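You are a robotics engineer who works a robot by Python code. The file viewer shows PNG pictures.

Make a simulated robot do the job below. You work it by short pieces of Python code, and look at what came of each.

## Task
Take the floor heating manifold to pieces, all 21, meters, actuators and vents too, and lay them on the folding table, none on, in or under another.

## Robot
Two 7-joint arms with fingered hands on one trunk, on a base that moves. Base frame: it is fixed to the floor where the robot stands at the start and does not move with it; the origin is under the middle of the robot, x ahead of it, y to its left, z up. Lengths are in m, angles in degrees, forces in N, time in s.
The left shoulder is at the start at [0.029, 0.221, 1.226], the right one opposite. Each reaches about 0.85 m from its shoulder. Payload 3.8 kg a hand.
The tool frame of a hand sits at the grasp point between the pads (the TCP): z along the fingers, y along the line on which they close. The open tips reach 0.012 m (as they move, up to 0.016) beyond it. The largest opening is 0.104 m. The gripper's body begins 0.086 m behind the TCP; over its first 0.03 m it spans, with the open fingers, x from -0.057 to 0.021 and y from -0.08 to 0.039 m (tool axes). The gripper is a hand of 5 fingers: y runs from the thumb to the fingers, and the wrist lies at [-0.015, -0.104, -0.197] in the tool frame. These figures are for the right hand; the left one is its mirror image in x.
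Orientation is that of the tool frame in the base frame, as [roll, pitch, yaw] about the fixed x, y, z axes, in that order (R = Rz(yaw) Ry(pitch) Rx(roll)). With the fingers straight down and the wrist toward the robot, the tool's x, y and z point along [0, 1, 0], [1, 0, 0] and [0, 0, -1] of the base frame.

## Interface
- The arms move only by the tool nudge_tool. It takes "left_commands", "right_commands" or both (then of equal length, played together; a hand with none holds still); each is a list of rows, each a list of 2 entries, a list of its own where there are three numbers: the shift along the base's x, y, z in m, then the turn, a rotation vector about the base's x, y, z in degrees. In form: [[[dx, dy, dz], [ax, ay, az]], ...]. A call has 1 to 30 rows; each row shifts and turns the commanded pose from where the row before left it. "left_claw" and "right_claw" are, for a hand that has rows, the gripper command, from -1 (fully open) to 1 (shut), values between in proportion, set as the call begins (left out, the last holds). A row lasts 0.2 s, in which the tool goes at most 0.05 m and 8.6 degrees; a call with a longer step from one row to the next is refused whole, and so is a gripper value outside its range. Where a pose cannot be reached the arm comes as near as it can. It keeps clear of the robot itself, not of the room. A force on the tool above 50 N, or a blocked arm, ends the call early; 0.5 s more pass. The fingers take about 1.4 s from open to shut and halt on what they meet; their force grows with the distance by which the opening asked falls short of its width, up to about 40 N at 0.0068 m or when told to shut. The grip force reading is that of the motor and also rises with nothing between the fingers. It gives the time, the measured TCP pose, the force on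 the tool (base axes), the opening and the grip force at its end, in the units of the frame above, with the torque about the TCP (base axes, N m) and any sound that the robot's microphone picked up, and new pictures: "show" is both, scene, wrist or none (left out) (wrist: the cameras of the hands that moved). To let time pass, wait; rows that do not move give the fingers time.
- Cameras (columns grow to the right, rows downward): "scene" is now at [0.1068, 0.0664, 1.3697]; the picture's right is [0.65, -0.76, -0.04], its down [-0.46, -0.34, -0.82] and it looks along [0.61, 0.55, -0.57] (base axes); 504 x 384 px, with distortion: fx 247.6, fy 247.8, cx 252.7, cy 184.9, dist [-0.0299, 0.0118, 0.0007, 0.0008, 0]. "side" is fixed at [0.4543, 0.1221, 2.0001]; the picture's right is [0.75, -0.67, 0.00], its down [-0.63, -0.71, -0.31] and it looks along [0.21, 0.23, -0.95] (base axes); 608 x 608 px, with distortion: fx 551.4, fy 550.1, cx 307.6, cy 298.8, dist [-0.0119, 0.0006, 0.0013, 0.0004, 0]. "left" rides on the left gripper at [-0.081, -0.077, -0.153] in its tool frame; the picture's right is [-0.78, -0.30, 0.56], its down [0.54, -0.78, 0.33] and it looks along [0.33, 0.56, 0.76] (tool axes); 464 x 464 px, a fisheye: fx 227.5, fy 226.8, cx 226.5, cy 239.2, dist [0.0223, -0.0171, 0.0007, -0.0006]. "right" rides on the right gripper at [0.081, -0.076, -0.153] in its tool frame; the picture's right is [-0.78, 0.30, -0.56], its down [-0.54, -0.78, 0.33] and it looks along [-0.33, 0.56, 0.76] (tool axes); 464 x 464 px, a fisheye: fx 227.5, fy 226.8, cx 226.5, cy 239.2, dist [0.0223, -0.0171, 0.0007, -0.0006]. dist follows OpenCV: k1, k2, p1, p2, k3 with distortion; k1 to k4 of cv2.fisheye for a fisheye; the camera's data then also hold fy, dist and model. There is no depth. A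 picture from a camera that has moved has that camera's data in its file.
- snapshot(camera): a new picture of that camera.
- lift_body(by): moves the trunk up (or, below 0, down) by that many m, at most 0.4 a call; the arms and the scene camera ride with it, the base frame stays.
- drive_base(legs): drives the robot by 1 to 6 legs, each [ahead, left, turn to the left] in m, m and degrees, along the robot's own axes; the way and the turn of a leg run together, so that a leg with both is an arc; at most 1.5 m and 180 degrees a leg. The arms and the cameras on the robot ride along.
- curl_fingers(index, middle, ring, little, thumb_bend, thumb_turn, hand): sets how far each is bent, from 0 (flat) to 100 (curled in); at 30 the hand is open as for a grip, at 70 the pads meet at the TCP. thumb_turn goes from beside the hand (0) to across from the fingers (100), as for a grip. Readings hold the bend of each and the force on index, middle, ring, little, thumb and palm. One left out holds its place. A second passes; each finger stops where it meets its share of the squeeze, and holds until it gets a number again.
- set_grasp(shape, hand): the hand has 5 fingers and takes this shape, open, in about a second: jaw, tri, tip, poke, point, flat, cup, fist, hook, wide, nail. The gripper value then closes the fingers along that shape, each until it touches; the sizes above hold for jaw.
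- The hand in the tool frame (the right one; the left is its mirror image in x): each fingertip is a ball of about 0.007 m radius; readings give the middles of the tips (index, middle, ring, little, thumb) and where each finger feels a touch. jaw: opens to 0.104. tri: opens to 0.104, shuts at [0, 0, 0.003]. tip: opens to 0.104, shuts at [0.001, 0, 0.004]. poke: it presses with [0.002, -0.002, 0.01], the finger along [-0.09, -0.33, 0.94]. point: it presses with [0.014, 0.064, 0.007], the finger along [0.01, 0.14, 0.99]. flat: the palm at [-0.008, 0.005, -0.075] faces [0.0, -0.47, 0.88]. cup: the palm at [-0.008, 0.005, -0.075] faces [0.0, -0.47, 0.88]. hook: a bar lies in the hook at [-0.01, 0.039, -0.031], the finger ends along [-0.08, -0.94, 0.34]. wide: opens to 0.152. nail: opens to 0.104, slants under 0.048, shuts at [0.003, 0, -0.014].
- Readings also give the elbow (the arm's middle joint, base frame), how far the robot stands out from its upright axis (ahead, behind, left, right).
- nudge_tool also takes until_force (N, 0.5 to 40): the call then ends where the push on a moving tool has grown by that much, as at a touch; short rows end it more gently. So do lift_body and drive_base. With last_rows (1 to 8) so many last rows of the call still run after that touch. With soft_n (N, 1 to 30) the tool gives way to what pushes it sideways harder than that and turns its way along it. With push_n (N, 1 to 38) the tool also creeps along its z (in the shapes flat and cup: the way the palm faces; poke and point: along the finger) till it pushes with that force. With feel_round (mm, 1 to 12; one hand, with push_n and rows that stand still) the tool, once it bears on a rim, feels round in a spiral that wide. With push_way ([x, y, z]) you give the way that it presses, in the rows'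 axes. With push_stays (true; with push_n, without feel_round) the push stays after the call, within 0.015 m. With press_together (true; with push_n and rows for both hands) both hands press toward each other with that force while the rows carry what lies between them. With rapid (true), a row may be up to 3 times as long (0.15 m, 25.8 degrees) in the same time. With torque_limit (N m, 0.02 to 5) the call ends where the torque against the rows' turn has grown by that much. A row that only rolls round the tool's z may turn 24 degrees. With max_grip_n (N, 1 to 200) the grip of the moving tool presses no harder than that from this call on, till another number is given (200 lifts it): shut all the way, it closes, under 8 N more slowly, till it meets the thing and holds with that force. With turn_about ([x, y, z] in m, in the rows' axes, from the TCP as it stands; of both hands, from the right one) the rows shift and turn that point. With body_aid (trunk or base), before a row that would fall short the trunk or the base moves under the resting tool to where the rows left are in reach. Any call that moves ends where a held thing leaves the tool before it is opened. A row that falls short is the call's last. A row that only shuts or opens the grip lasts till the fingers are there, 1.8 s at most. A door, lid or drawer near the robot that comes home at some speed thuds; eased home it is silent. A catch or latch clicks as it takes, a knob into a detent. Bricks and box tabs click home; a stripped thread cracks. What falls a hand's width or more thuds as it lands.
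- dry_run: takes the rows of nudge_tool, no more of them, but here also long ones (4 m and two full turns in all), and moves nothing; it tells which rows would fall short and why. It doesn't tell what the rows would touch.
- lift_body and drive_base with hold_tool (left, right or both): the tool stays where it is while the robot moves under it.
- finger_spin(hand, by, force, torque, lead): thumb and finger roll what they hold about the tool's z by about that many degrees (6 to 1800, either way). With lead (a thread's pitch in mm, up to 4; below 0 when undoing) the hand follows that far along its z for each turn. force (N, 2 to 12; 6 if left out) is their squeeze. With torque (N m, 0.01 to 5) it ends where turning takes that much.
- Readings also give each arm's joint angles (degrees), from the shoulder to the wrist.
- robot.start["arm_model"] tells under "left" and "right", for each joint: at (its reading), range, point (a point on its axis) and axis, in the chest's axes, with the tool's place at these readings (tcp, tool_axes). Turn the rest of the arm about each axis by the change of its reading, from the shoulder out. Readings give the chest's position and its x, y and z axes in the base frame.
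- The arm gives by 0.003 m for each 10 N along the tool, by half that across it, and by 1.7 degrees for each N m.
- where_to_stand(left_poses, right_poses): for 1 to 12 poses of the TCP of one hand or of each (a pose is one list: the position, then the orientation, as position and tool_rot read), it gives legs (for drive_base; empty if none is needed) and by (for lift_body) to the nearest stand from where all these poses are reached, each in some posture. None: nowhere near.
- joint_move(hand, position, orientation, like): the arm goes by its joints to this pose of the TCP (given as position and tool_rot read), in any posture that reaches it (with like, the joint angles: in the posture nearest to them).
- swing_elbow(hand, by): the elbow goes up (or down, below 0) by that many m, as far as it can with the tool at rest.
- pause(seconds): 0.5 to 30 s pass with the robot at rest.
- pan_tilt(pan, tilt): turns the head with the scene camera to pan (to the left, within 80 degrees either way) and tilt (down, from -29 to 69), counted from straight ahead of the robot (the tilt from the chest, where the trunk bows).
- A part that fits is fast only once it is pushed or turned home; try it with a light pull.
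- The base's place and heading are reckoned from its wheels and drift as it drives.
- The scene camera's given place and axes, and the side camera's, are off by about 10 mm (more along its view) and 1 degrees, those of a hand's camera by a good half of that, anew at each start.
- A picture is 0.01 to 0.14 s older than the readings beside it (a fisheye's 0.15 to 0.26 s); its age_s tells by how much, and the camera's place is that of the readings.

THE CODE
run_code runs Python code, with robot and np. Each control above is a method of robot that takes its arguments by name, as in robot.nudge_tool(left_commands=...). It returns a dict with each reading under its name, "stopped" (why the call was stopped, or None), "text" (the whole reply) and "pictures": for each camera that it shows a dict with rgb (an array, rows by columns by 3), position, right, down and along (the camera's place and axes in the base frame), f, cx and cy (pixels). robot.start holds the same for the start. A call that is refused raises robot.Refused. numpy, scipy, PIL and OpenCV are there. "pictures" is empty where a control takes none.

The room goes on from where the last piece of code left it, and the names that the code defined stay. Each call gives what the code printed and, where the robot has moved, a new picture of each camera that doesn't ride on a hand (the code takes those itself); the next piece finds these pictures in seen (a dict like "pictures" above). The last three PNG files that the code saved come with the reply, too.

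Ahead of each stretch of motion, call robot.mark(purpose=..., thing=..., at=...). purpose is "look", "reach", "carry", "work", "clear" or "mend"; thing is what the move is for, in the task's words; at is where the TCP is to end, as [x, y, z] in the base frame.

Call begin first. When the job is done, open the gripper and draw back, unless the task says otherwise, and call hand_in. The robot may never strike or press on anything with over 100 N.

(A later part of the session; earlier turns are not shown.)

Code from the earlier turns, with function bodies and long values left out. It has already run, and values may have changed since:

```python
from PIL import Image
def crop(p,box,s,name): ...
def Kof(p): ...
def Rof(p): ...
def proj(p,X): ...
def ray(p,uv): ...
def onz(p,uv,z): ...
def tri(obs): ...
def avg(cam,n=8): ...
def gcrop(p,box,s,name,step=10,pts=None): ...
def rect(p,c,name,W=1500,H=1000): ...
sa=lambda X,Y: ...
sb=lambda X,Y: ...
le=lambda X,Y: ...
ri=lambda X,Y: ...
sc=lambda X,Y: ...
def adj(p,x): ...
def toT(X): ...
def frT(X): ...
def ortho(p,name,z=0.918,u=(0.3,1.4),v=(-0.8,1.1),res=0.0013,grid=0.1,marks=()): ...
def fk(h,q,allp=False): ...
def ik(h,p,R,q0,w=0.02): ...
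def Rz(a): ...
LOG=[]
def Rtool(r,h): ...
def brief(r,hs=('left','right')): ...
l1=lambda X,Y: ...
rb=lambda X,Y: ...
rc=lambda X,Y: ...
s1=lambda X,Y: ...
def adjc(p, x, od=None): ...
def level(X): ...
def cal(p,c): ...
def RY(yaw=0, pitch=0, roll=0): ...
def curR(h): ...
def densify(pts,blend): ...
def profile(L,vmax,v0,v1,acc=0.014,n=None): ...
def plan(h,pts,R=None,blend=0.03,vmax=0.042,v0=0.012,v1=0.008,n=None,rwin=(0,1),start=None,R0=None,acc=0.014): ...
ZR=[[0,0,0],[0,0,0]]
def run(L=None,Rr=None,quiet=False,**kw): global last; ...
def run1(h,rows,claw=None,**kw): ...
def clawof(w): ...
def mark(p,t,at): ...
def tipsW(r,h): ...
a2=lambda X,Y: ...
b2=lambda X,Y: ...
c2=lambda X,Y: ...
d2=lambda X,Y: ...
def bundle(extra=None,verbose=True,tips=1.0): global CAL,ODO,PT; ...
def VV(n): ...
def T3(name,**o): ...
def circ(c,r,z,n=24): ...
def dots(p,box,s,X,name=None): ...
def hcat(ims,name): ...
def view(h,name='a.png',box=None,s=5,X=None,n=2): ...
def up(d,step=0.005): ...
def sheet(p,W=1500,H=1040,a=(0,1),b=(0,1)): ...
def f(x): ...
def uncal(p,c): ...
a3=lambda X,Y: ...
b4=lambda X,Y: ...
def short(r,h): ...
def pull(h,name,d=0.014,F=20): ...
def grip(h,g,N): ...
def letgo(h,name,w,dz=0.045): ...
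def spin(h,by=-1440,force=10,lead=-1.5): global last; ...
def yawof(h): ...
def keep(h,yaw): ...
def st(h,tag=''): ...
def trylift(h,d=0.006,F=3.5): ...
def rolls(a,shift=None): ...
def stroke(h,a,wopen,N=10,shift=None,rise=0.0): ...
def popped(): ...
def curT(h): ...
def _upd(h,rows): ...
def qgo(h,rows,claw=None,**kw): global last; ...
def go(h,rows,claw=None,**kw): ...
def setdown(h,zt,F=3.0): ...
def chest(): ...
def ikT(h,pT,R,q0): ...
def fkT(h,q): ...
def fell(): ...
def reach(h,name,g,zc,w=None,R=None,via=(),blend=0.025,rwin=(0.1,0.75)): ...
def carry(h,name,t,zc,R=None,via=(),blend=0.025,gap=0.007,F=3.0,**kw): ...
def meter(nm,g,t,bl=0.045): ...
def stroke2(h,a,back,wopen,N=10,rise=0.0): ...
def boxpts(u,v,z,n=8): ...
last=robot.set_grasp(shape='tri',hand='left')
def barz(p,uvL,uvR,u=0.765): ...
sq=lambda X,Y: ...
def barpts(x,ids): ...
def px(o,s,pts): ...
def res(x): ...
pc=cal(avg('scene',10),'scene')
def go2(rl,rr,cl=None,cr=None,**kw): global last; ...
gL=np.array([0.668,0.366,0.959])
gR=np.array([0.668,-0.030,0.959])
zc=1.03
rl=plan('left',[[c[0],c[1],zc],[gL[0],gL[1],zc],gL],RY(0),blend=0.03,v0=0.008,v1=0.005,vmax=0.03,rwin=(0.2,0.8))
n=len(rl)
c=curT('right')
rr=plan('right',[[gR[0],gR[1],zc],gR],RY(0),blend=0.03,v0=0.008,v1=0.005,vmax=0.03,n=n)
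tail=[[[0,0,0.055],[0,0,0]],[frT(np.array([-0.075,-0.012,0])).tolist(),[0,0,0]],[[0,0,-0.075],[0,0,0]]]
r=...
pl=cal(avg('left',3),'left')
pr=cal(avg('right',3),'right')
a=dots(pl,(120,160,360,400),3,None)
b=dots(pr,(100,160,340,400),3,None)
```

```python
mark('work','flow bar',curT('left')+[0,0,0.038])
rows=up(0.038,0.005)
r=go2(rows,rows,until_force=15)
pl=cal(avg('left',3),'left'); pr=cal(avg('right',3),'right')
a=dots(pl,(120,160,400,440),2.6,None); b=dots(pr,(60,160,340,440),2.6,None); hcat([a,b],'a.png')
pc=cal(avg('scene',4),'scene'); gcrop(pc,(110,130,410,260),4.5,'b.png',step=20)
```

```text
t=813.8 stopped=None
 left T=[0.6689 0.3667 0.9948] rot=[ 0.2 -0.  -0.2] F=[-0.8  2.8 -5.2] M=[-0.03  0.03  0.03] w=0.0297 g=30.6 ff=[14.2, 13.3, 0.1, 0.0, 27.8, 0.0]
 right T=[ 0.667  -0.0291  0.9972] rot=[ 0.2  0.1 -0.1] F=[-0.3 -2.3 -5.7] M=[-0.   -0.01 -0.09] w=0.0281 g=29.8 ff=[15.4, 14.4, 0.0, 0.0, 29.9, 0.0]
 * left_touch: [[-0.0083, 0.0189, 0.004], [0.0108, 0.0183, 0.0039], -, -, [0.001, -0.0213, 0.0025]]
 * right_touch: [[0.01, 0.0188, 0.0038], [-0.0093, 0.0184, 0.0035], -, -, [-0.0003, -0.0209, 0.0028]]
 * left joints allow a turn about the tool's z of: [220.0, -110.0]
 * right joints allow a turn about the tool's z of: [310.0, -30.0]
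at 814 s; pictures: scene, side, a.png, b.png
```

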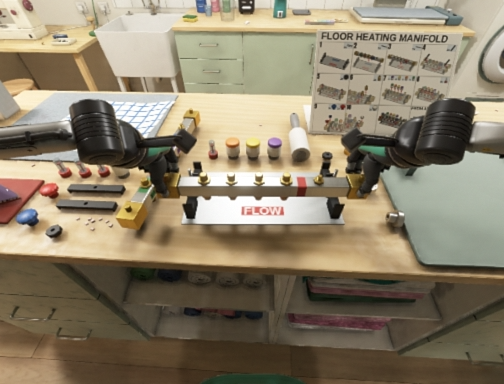

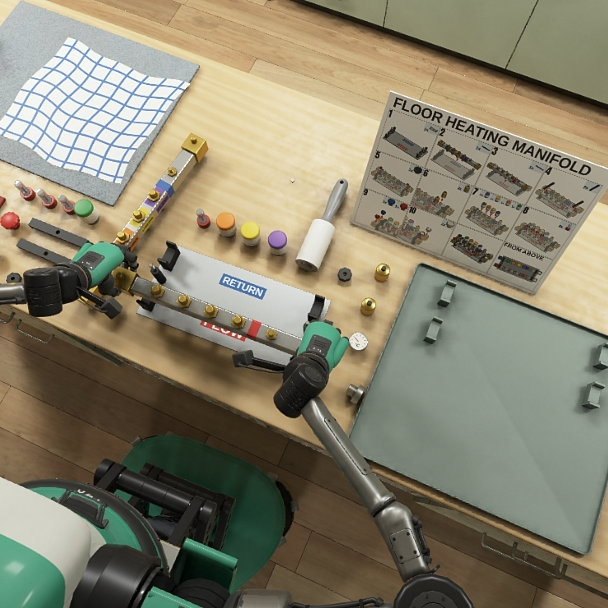

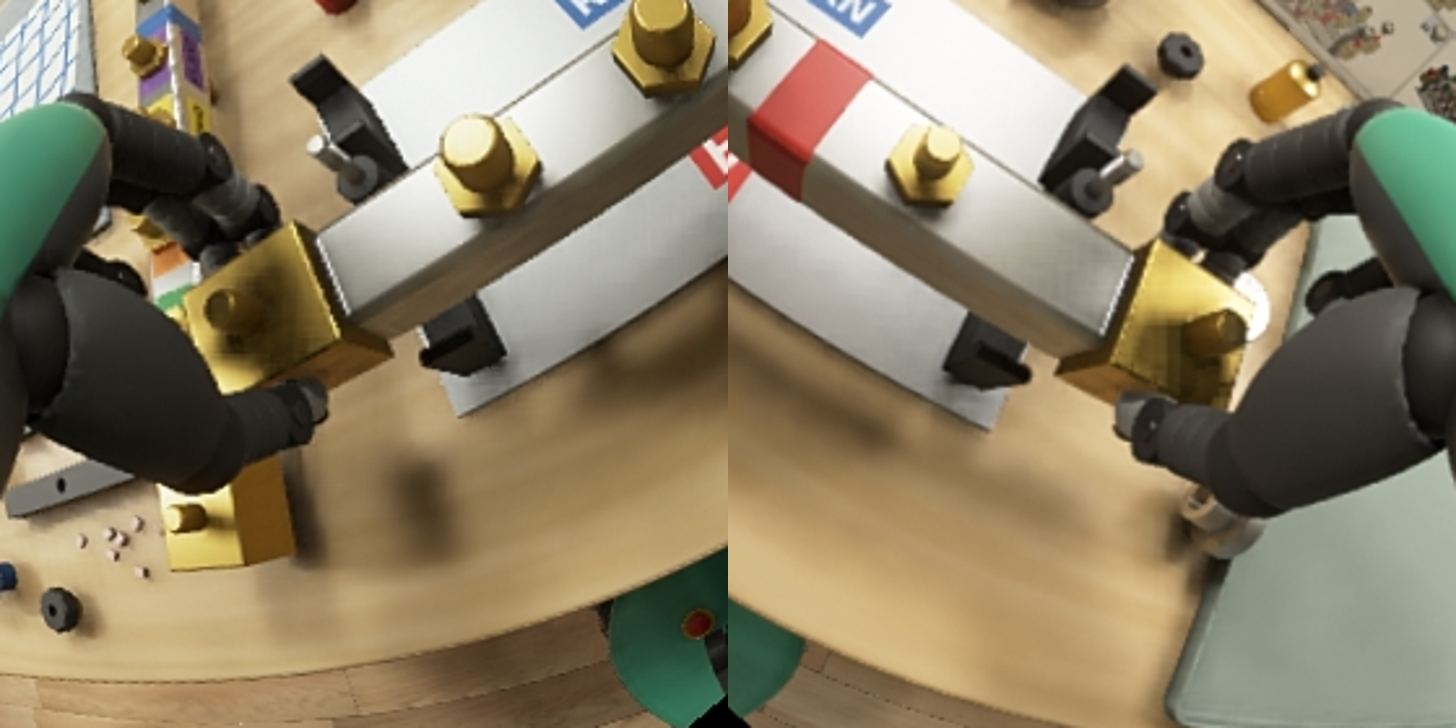

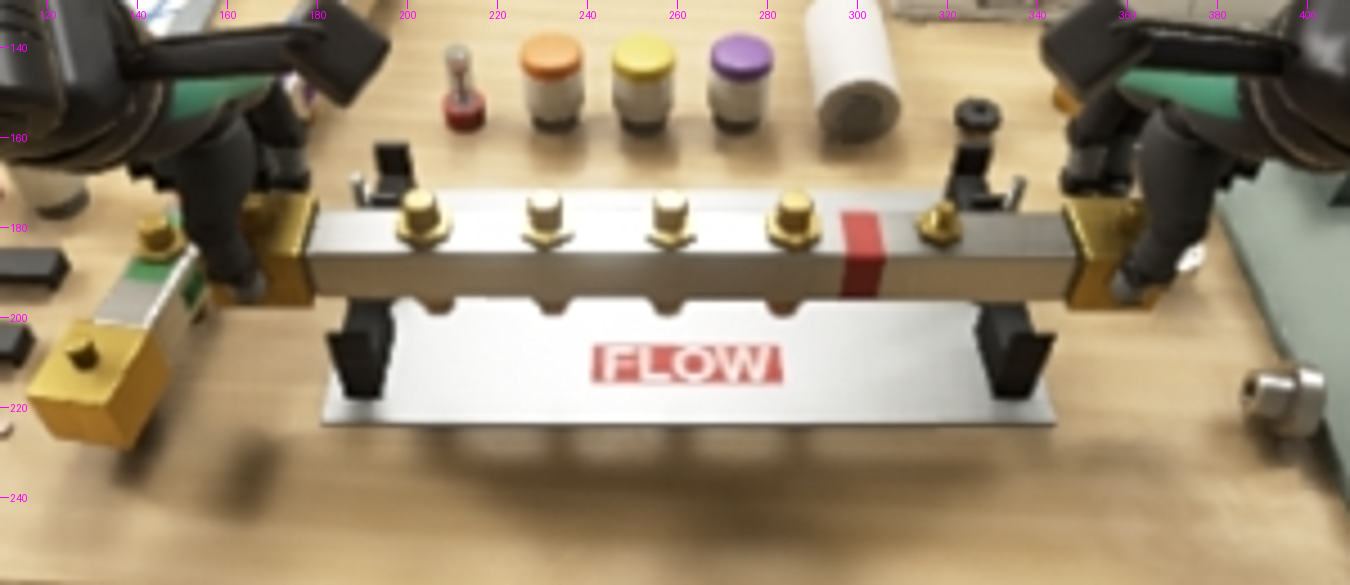

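```python
d=toT(ray(pc,np.array([188.5,204.]))[0]); c=toT(pc['position']); print('wall top',c+d*(0.651-c[0])/d[0])
c=curT('left'); t=c+[-0.073,0,-0.038-0.0175]
mark('carry','flow bar',t)
rows=plan('left',[c+[-0.073,0,0],t+[0,0,0.007]],blend=0.02,vmax=0.022,v0=0.006,v1=0.004,acc=0.007)
print(len(rows),robot.dry_run(left_commands=rows,right_commands=rows)['text'][:60])
r=go2(rows,rows)
assert not r['stopped']
rows=up(-0.012,0.002)
r=go2(rows,rows,until_force=4.5)
pl=cal(avg('left',3),'left'); pr=cal(avg('right',3),'right')
a=dots(pl,(120,160,400,440),2.6,None); b=dots(pr,(60,160,340,440),2.6,None); hcat([a,b],'a.png')
pc=cal(avg('scene',4),'scene'); gcrop(pc,(110,150,410,280),4.5,'b.png',step=20)
```

```text
wall top [0.651  0.3278 0.9499]
8 every row is in reach
left fingertips at the last pose, as n
t=816.1 stopped=None
 left T=[0.5959 0.367  0.9482] rot=[ 0.2 -0.  -0.2] F=[ 0.3  1.  -4.7] M=[-0.04  0.03  0.02] w=0.0294 g=29.8 ff=[14.1, 13.5, 0.1, 0.0, 27.4, 0.0]
 right T=[ 0.5953 -0.028   0.9489] rot=[0.2 0.  0.3] F=[-0.8 -1.8 -5. ] M=[0.01 0.02 0.1 ] w=0.0278 g=30.2 ff=[14.6, 14.2, 0.0, 0.0, 29.0, 0.0]
 * left_touch: [[-0.0087, 0.0183, 0.004], [0.0109, 0.0192, 0.0043], -, -, [0.0003, -0.0205, 0.003]]
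 * right_touch: [[0.0077, 0.0195, 0.0048], [-0.0084, 0.0195, 0.0037], -, -, [0.0001, -0.02, 0.0027]]
 * left joints allow a turn about the tool's z of: [240.0, -90.0]
 * right joints allow a turn about the tool's z of: [310.0, -40.0]
t=817.3 stopped=stopped in row 4 (left hand): the force on the tool changed by as much as was asked; the commanded pose now lies on the row's line, as far along as the tool got
 left T=[0.5946 0.3671 0.9435] rot=[ 0.2  0.1 -0.2] F=[-0.7  0.4 -4. ] M=[-0.03  0.   -0.01] w=0.0294 g=29.9 ff=[14.4, 13.7, 0.0, 0.0, 28.2, 0.0]
 right T=[ 0.5954 -0.0287  0.9461] rot=[0.2 0.  0.3] F=[-0.5 -0.7 -4.2] M=[-0.01  0.    0.08] w=0.0281 g=30.2 ff=[14.9, 14.5, 0.1, 0.1, 29.7, 0.1]
 * left_touch: [[-0.0086, 0.0189, 0.0046], [0.0094, 0.019, 0.0047], -, -, [-0.0001, -0.0212, 0.0028]]
 * right_touch: [[0.0082, 0.0193, 0.0038], [-0.0088, 0.0193, 0.0043], -, -, [0.0003, -0.0209, 0.0036]]
 * left joints allow a turn about the tool's z of: [240.0, -90.0]
 * right joints allow a turn about the tool's z of: [310.0, -40.0]
 * stopped in row 4 (left hand): the force on the tool changed by as much as was asked; the commanded pose now lies on the row's line, as far along as the tool got
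at 817 s; pictures: scene, side, a.png, b.png
```

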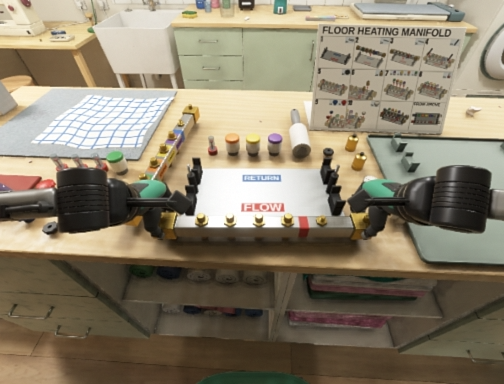

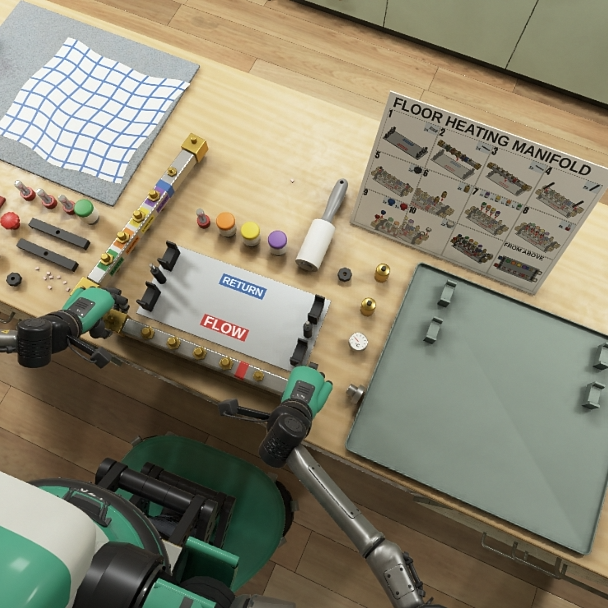

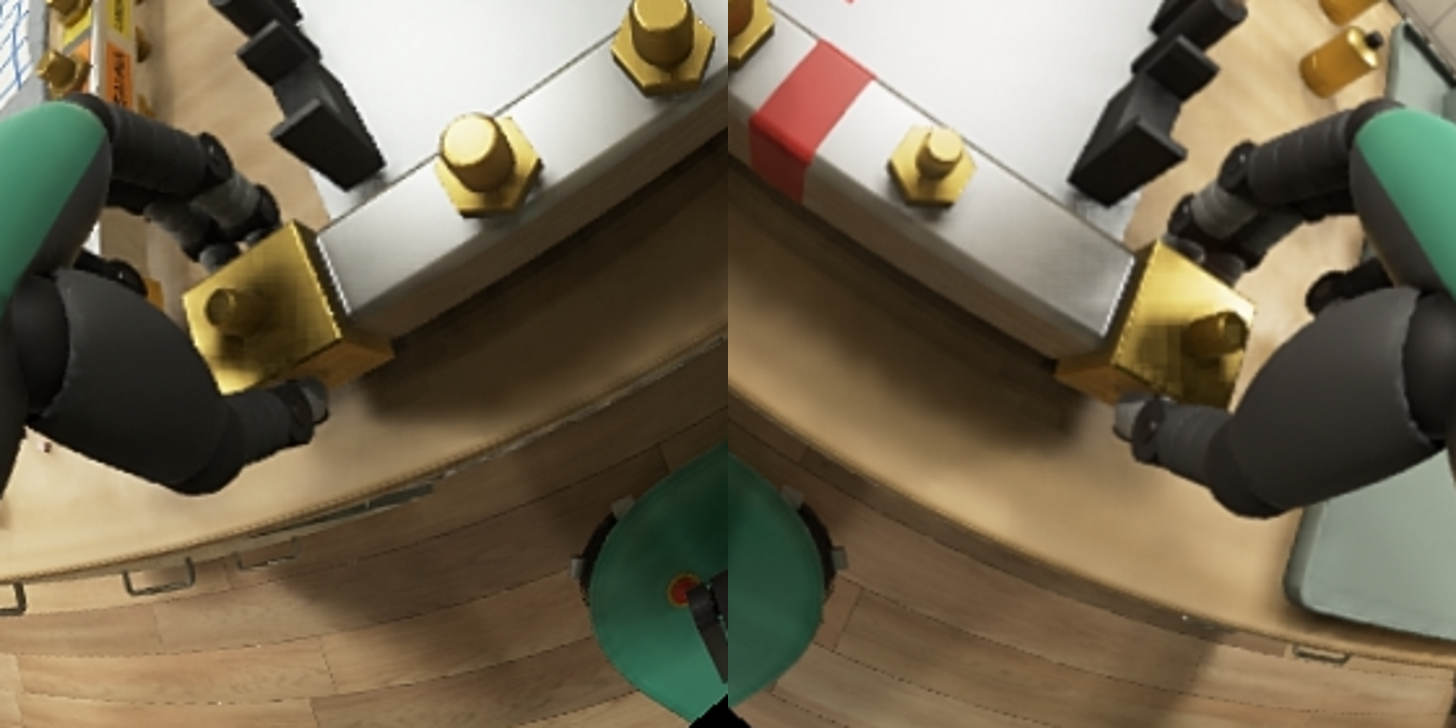

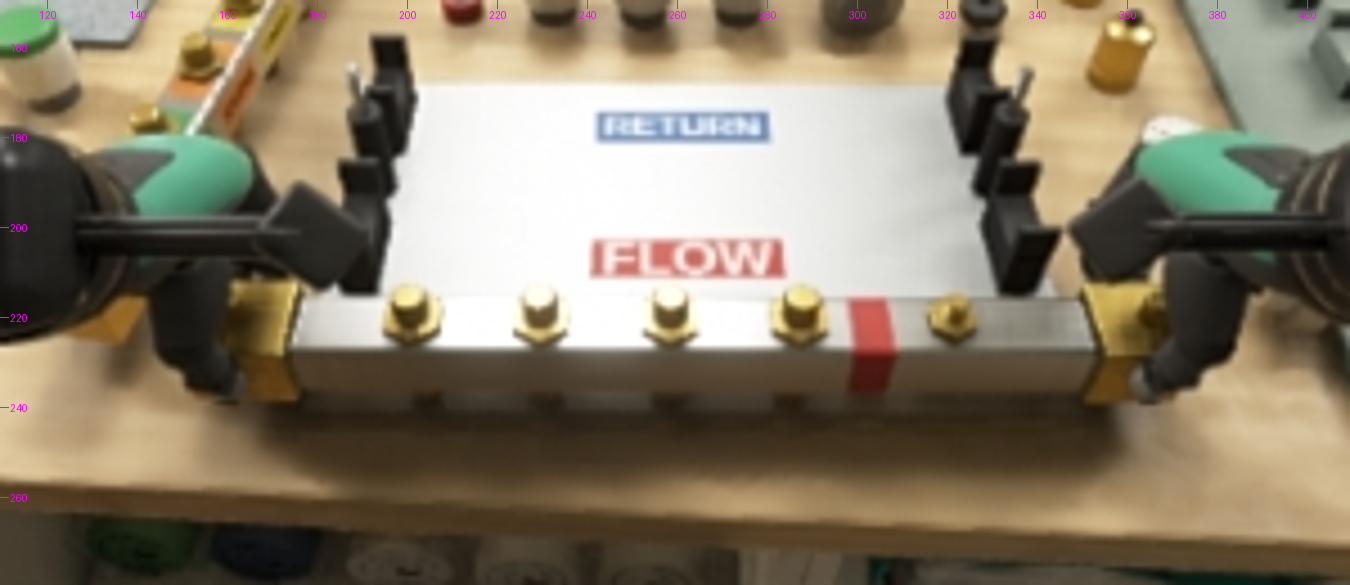

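```python
mark('carry','flow bar',curT('left')+[0,0,-0.0015])
rows=[[[0,0,-0.0015],[0,0,0]],ZR,ZR]
r=go2(rows,rows)
fz=[r[h+'_mean force'][2] for h in ('left','right')]; print(fz)
if min(fz)>-2.2:
    mark('clear','flow bar',curT('left'))
    r=go2([ZR]*2,[ZR]*2,clawof(0.054),clawof(0.054))
pl=cal(avg('left',3),'left'); pr=cal(avg('right',3),'right')
a=dots(pl,(120,160,400,440),2.6,None); b=dots(pr,(60,160,340,440),2.6,None); hcat([a,b],'a.png')
pc=cal(avg('scene',4),'scene'); gcrop(pc,(110,150,410,280),4.5,'b.png',step=20)
```

```text
t=818.0 stopped=None
 left T=[0.5951 0.3671 0.9435] rot=[ 0.2 -0.  -0.2] F=[-0.8  0.1 -1.8] M=[-0.03  0.01  0.02] w=0.0294 g=30.2 ff=[14.4, 13.9, 0.1, 0.0, 28.2, 0.1]
 right T=[ 0.5952 -0.0287  0.9458] rot=[ 0.2 -0.1  0.2] F=[-0.2 -1.1 -0.2] M=[-0.01  0.03  0.04] w=0.0282 g=30.0 ff=[15.2, 14.6, 0.0, 0.1, 29.9, 0.0]
 * left_mean force: [-0.15, 0.06, -2.44]
 * left_touch: [[-0.0085, 0.0182, 0.0042], [0.0101, 0.0187, 0.0029], -, -, [0.0004, -0.0214, 0.0032]]
 * right_mean force: [-0.32, -0.44, -1.36]
 * right_touch: [[0.0081, 0.0187, 0.0041], [-0.0092, 0.0196, 0.0038], -, -, [-0.0001, -0.0204, 0.0033]]
 * left joints allow a turn about the tool's z of: [240.0, -90.0]
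 * right joints allow a turn about the tool's z of: [310.0, -40.0]
[-2.44, -1.36]
at 818 s; pictures: scene, side, a.png, b.png
```

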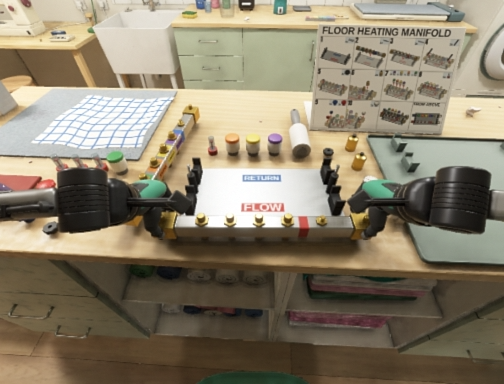

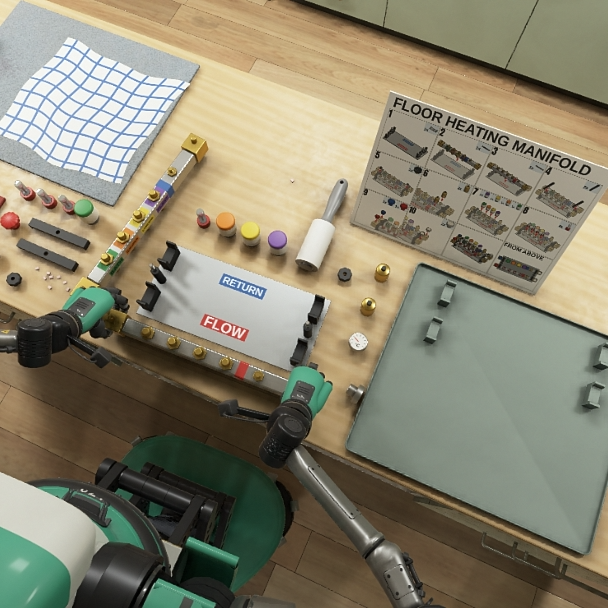

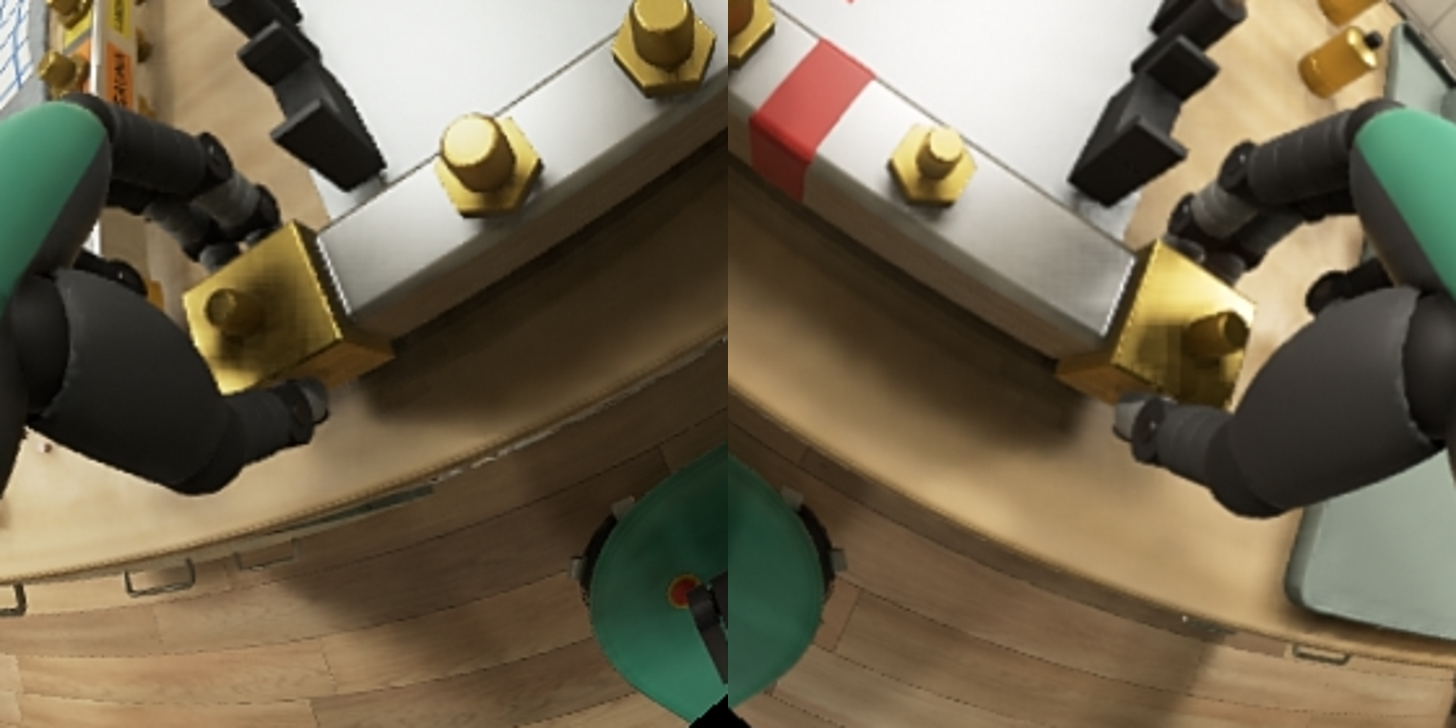

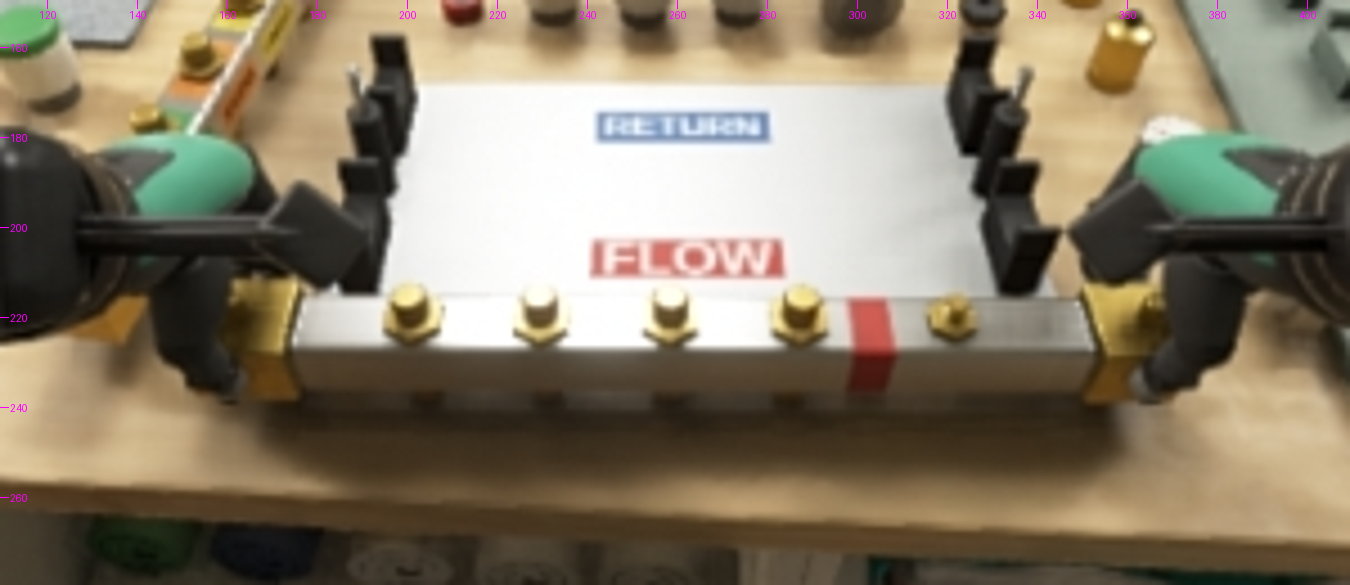

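```python
mark('clear','flow bar',curT('left'))
r=go2([ZR]*2,[ZR]*2,clawof(0.054),clawof(0.054))
pl=cal(avg('left',3),'left'); pr=cal(avg('right',3),'right')
a=dots(pl,(120,160,400,440),2.6,None); b=dots(pr,(60,160,340,440),2.6,None); hcat([a,b],'a.png')
pc=cal(avg('scene',4),'scene'); gcrop(pc,(110,150,410,280),4.5,'b.png',step=20)
```

```text
t=820.5 stopped=None
 left T=[0.5943 0.3676 0.9408] rot=[ 0.2 -0.  -0.2] F=[-0.1 -0.5 -0.1] M=[-0.03 -0.01  0.  ] w=0.0540 g=0.1 ff=[0.0, 0.0, 0.0, 0.0, 0.1, 0.0]
 right T=[ 0.5948 -0.0288  0.9465] rot=[0.2 0.  0.1] F=[-0.9 -0.3 -0.2] M=[0.01 0.   0.02] w=0.0544 g=0.1 ff=[0.0, 0.0, 0.1, 0.0, 0.0, 0.0]
 * left_mean force: [0.12, 0.33, -0.09]
 * right_mean force: [0.03, 0.05, -0.7]
 * left joints allow a turn about the tool's z of: [240.0, -90.0]
 * right joints allow a turn about the tool's z of: [310.0, -40.0]
at 821 s; pictures: scene, side, a.png, b.png
```

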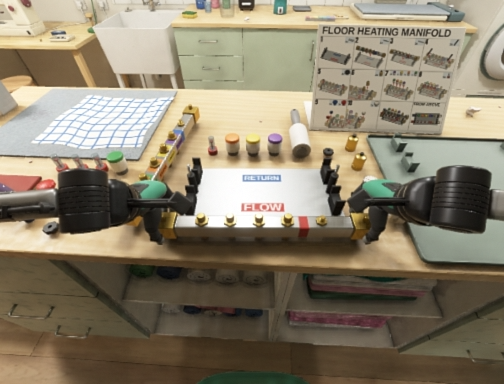

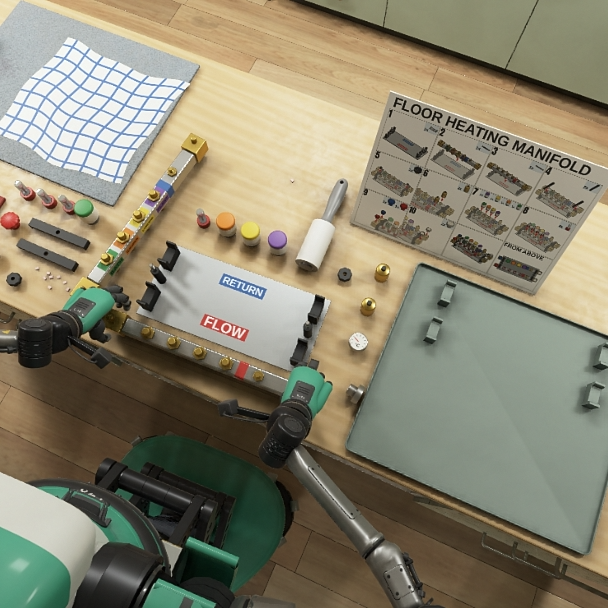

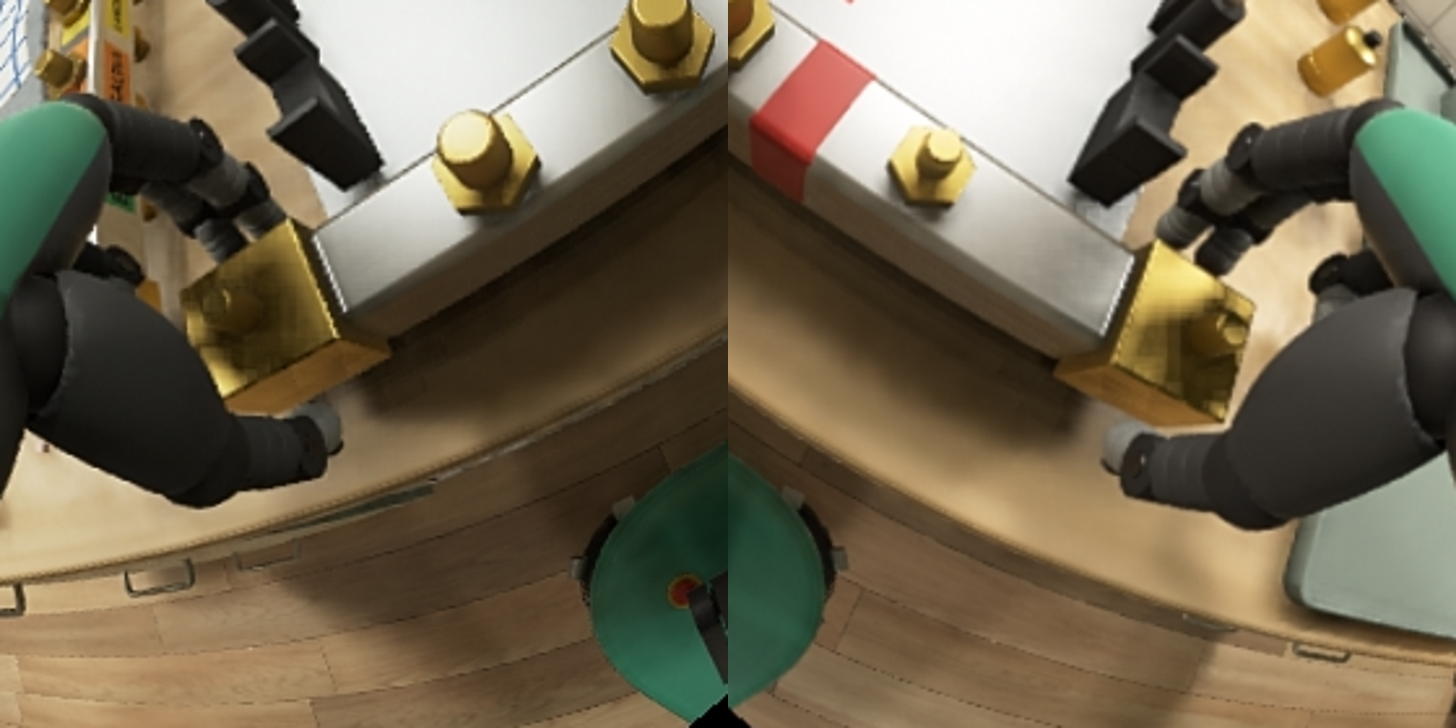

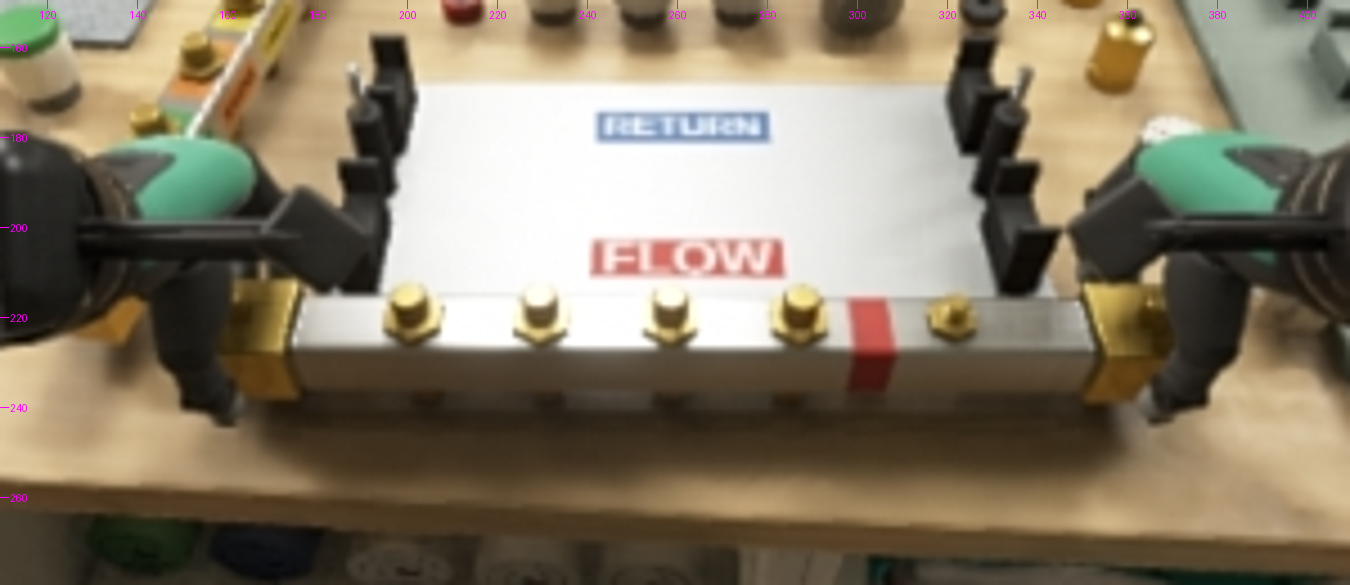

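```python
ps=cal(avg('side',16),'side'); pc=cal(avg('scene',16),'scene'); pr=cal(avg('right',6),'right')
X=frT(np.array([[0.63,-0.125,0.915]]))
c=proj(ps,X)[0].astype(int); gcrop(ps,(c[0]-30,c[1]-30,c[0]+30,c[1]+30),11,'a.png',step=10)
c=proj(pc,X)[0].astype(int); gcrop(pc,(c[0]-30,c[1]-30,c[0]+30,c[1]+30),11,'b.png',step=10)
hcat([Image.open('a.png'),Image.open('b.png')],'a.png')
Image.fromarray(pr['rgb']).resize((928,928),Image.BICUBIC).save('b.png')
print(proj(pr,X))
```

```text
[[287.9954 303.2189]]
at 821 s; pictures: a.png, b.png
```

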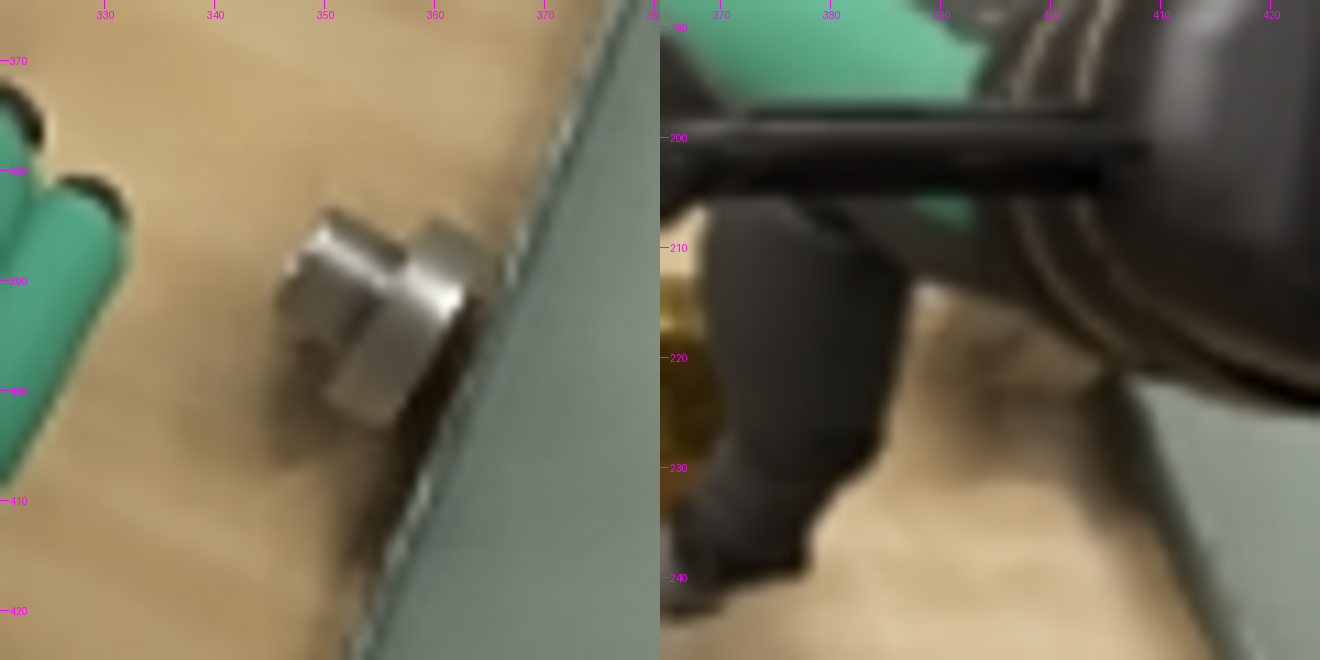

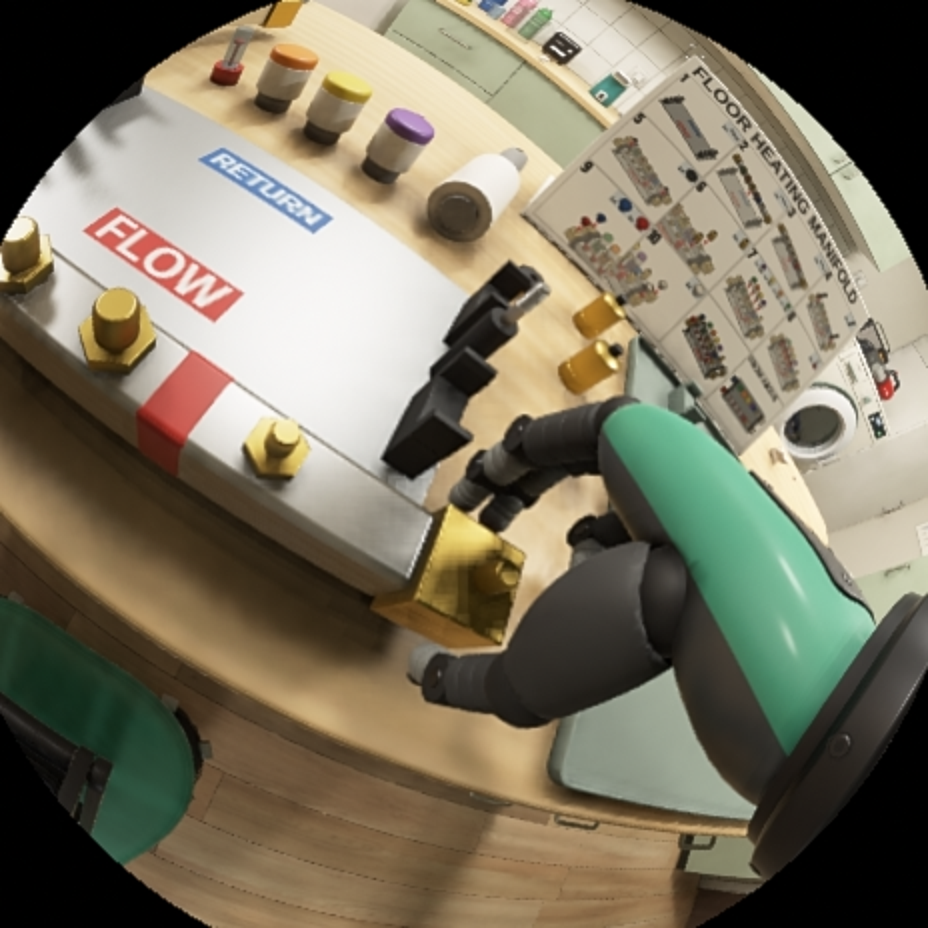

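```python
cL=curT('left'); cR=curT('right')
tL=np.array([0.50,0.45,1.12]); tR=np.array([0.50,-0.09,1.12])
rl=plan('left',[[cL[0],cL[1],1.04],tL],blend=0.03,v0=0.008,v1=0.01,vmax=0.04,acc=0.01)
rr=plan('right',[[cR[0],cR[1],1.04],tR],blend=0.03,v0=0.008,v1=0.01,vmax=0.04,acc=0.01,n=len(rl))
d=robot.dry_run(left_commands=rl,right_commands=rr)['text']; print(d[:200]); assert d.startswith('every row')
mark('clear','flow bar',tL)
r=go2(rl,rr,-1,-1)
r=robot.pause(seconds=2); last=r; brief(r)
ps=cal(avg('side',12),'side'); pc=cal(avg('scene',12),'scene')
ortho(ps,'a.png',z=0.915,u=(0.45,1.15),v=(-0.25,0.85),res=0.0008)
gcrop(pc,(0,80,450,290),3.2,'b.png',step=50)
pl=cal(avg('left',4),'left'); pr=cal(avg('right',4),'right')
hcat([Image.fromarray(p['rgb']).resize((740,740),Image.BICUBIC) for p in (pl,pr)],'c.png')
```

```text
left hand would fall short: row 5, 6, 7, 8, 9, 10 (row 5: joint 4 at its end (1 is at the shoulder); short by 0.01 m and 0.0 degrees; the last pose is in reach with the trunk moved by -0.1 m; with bod
Traceback (most recent call last):
  File "code108", line 5, in <module>
    d=robot.dry_run(left_commands=rl,right_commands=rr)['text']; print(d[:200]); assert d.startswith('every row')
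                                                                                        ~~~~~~~~~~~~^^^^^^^^^^^^^
AssertionError
at 821 s; pictures: scene, side
```

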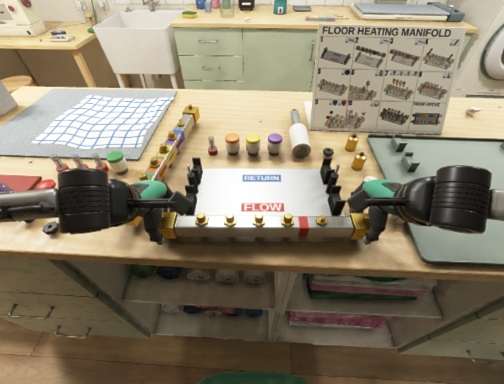

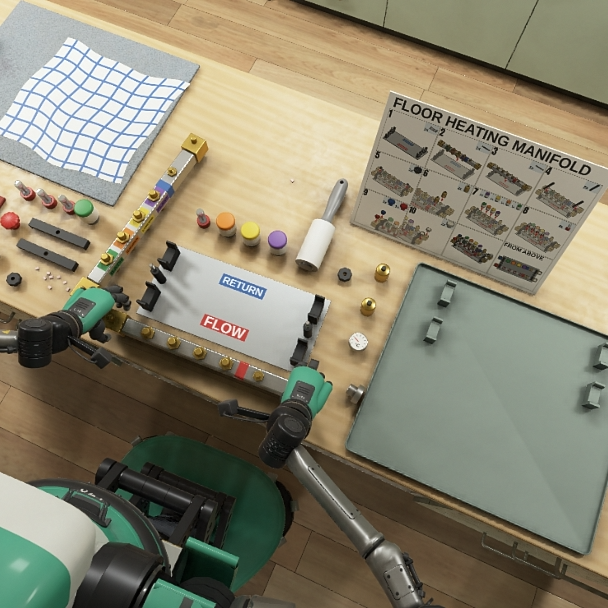

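```python
for u,dv,z in [(0.52,0.24,1.11),(0.55,0.22,1.12),(0.58,0.2,1.12),(0.62,0.15,1.12)]:
    tL=np.array([u,cL[1]+dv+0.03,z]); tR=np.array([u,cR[1]-dv,z])
    rl=plan('left',[[cL[0],cL[1],1.03],tL],blend=0.025,v0=0.008,v1=0.01,vmax=0.04,acc=0.01)
    rr=plan('right',[[cR[0],cR[1],1.03],tR],blend=0.025,v0=0.008,v1=0.01,vmax=0.04,acc=0.01,n=len(rl))
    print(u,dv,z,len(rl),robot.dry_run(left_commands=rl,right_commands=rr)['text'][:260].replace('\n',' | '))
```

```text
0.52 0.24 1.11 13 left hand would fall short: row 6, 7 (row 6: joint 4 at its end (1 is at the shoulder); short by 0.038 m and 0.0 degrees; another posture of the arm reaches the last pose; with body_aid the robot looks for a place from which the rows are in reach) | left fingert
0.55 0.22 1.12 12 every row is in reach | left fingertips at the last pose, as now bent (base frame): [[0.241, 0.809, 1.116], [0.233, 0.824, 1.116], [0.19, 0.819, 1.176], [0.184, 0.829, 1.183], [0.176, 0.785, 1.117]] | right fingertips at the last pose, as now bent (base frame): [[
0.58 0.2 1.12 12 every row is in reach | left fingertips at the last pose, as now bent (base frame): [[0.277, 0.805, 1.115], [0.269, 0.82, 1.116], [0.226, 0.815, 1.176], [0.22, 0.825, 1.183], [0.212, 0.78, 1.116]] | right fingertips at the last pose, as now bent (base frame): [[0.
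0.62 0.15 1.12 11 every row is in reach | left fingertips at the last pose, as now bent (base frame): [[0.336, 0.779, 1.116], [0.328, 0.794, 1.116], [0.284, 0.789, 1.176], [0.278, 0.799, 1.183], [0.271, 0.754, 1.117]] | right fingertips at the last pose, as now bent (base frame): [
at 821 s; pictures: scene, side
```

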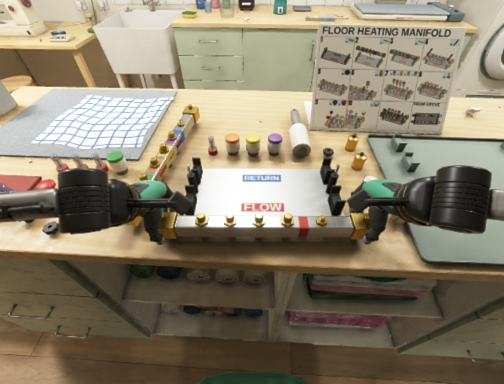

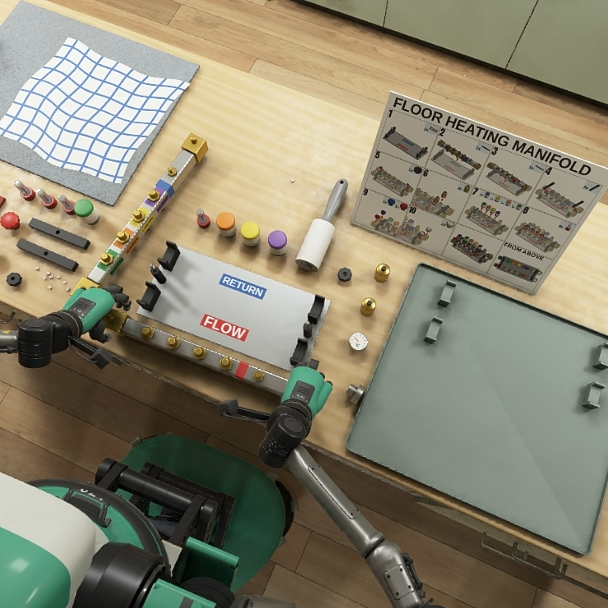

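```python
u,dv,z=0.56,0.21,1.12
tL=np.array([u,cL[1]+dv+0.03,z]); tR=np.array([u,cR[1]-dv,z])
rl=plan('left',[[cL[0],cL[1],1.03],tL],blend=0.025,v0=0.008,v1=0.01,vmax=0.04,acc=0.01)
rr=plan('right',[[cR[0],cR[1],1.03],tR],blend=0.025,v0=0.008,v1=0.01,vmax=0.04,acc=0.01,n=len(rl))
d=robot.dry_run(left_commands=rl,right_commands=rr)['text']; assert d.startswith('every row'),d
mark('clear','flow bar',tL)
r=go2(rl,rr,-1,-1)
r=robot.pause(seconds=2); last=r; brief(r)
ps=cal(avg('side',12),'side'); pc=cal(avg('scene',12),'scene')
ortho(ps,'a.png',z=0.915,u=(0.45,1.15),v=(-0.25,0.85),res=0.0008)
gcrop(pc,(0,80,450,290),3.2,'b.png',step=50)
pl=cal(avg('left',4),'left'); pr=cal(avg('right',4),'right')
hcat([Image.fromarray(p['rgb']).resize((740,740),Image.BICUBIC) for p in (pl,pr)],'c.png')
```

```text
t=823.5 stopped=None
 left T=[0.5588 0.6089 1.121 ] rot=[ 0.2 -0.1 -0.2] F=[-0.  -0.1  0.3] M=[0.04 0.   0.  ] w=0.0950 g=0.1 ff=[0.0, 0.1, 0.1, 0.1, 0.1, 0.1]
 right T=[ 0.5602 -0.2391  1.1196] rot=[ 0.2 -0.1  0.1] F=[0.9 0.3 0.6] M=[-0.01 -0.   -0.01] w=0.0961 g=0.1 ff=[0.1, 0.0, 0.1, 0.0, 0.0, 0.0]
 * left joints allow a turn about the tool's z of: [140.0, -70.0]
 * right joints allow a turn about the tool's z of: [70.0, 0.0]
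t=825.5 stopped=None
 left T=[0.5591 0.6088 1.1208] rot=[ 0.2 -0.  -0.2] F=[-0.4  0.   0.2] M=[ 0.01 -0.    0.01] w=0.0950 g=0.1 ff=[0.0, 0.0, 0.1, 0.0, 0.0, 0.0]
 right T=[ 0.5602 -0.2393  1.1195] rot=[0.2 0.  0.1] F=[ 0.  -0.1 -0.3] M=[0.01 0.03 0.  ] w=0.0961 g=0.0 ff=[0.0, 0.0, 0.0, 0.0, 0.0, 0.0]
 * left_mean force: [0.12, -0.02, 0.03]
 * right_mean force: [0.01, 0.04, 0.29]
at 828 s; pictures: scene, side, a.png, b.png, c.png
```

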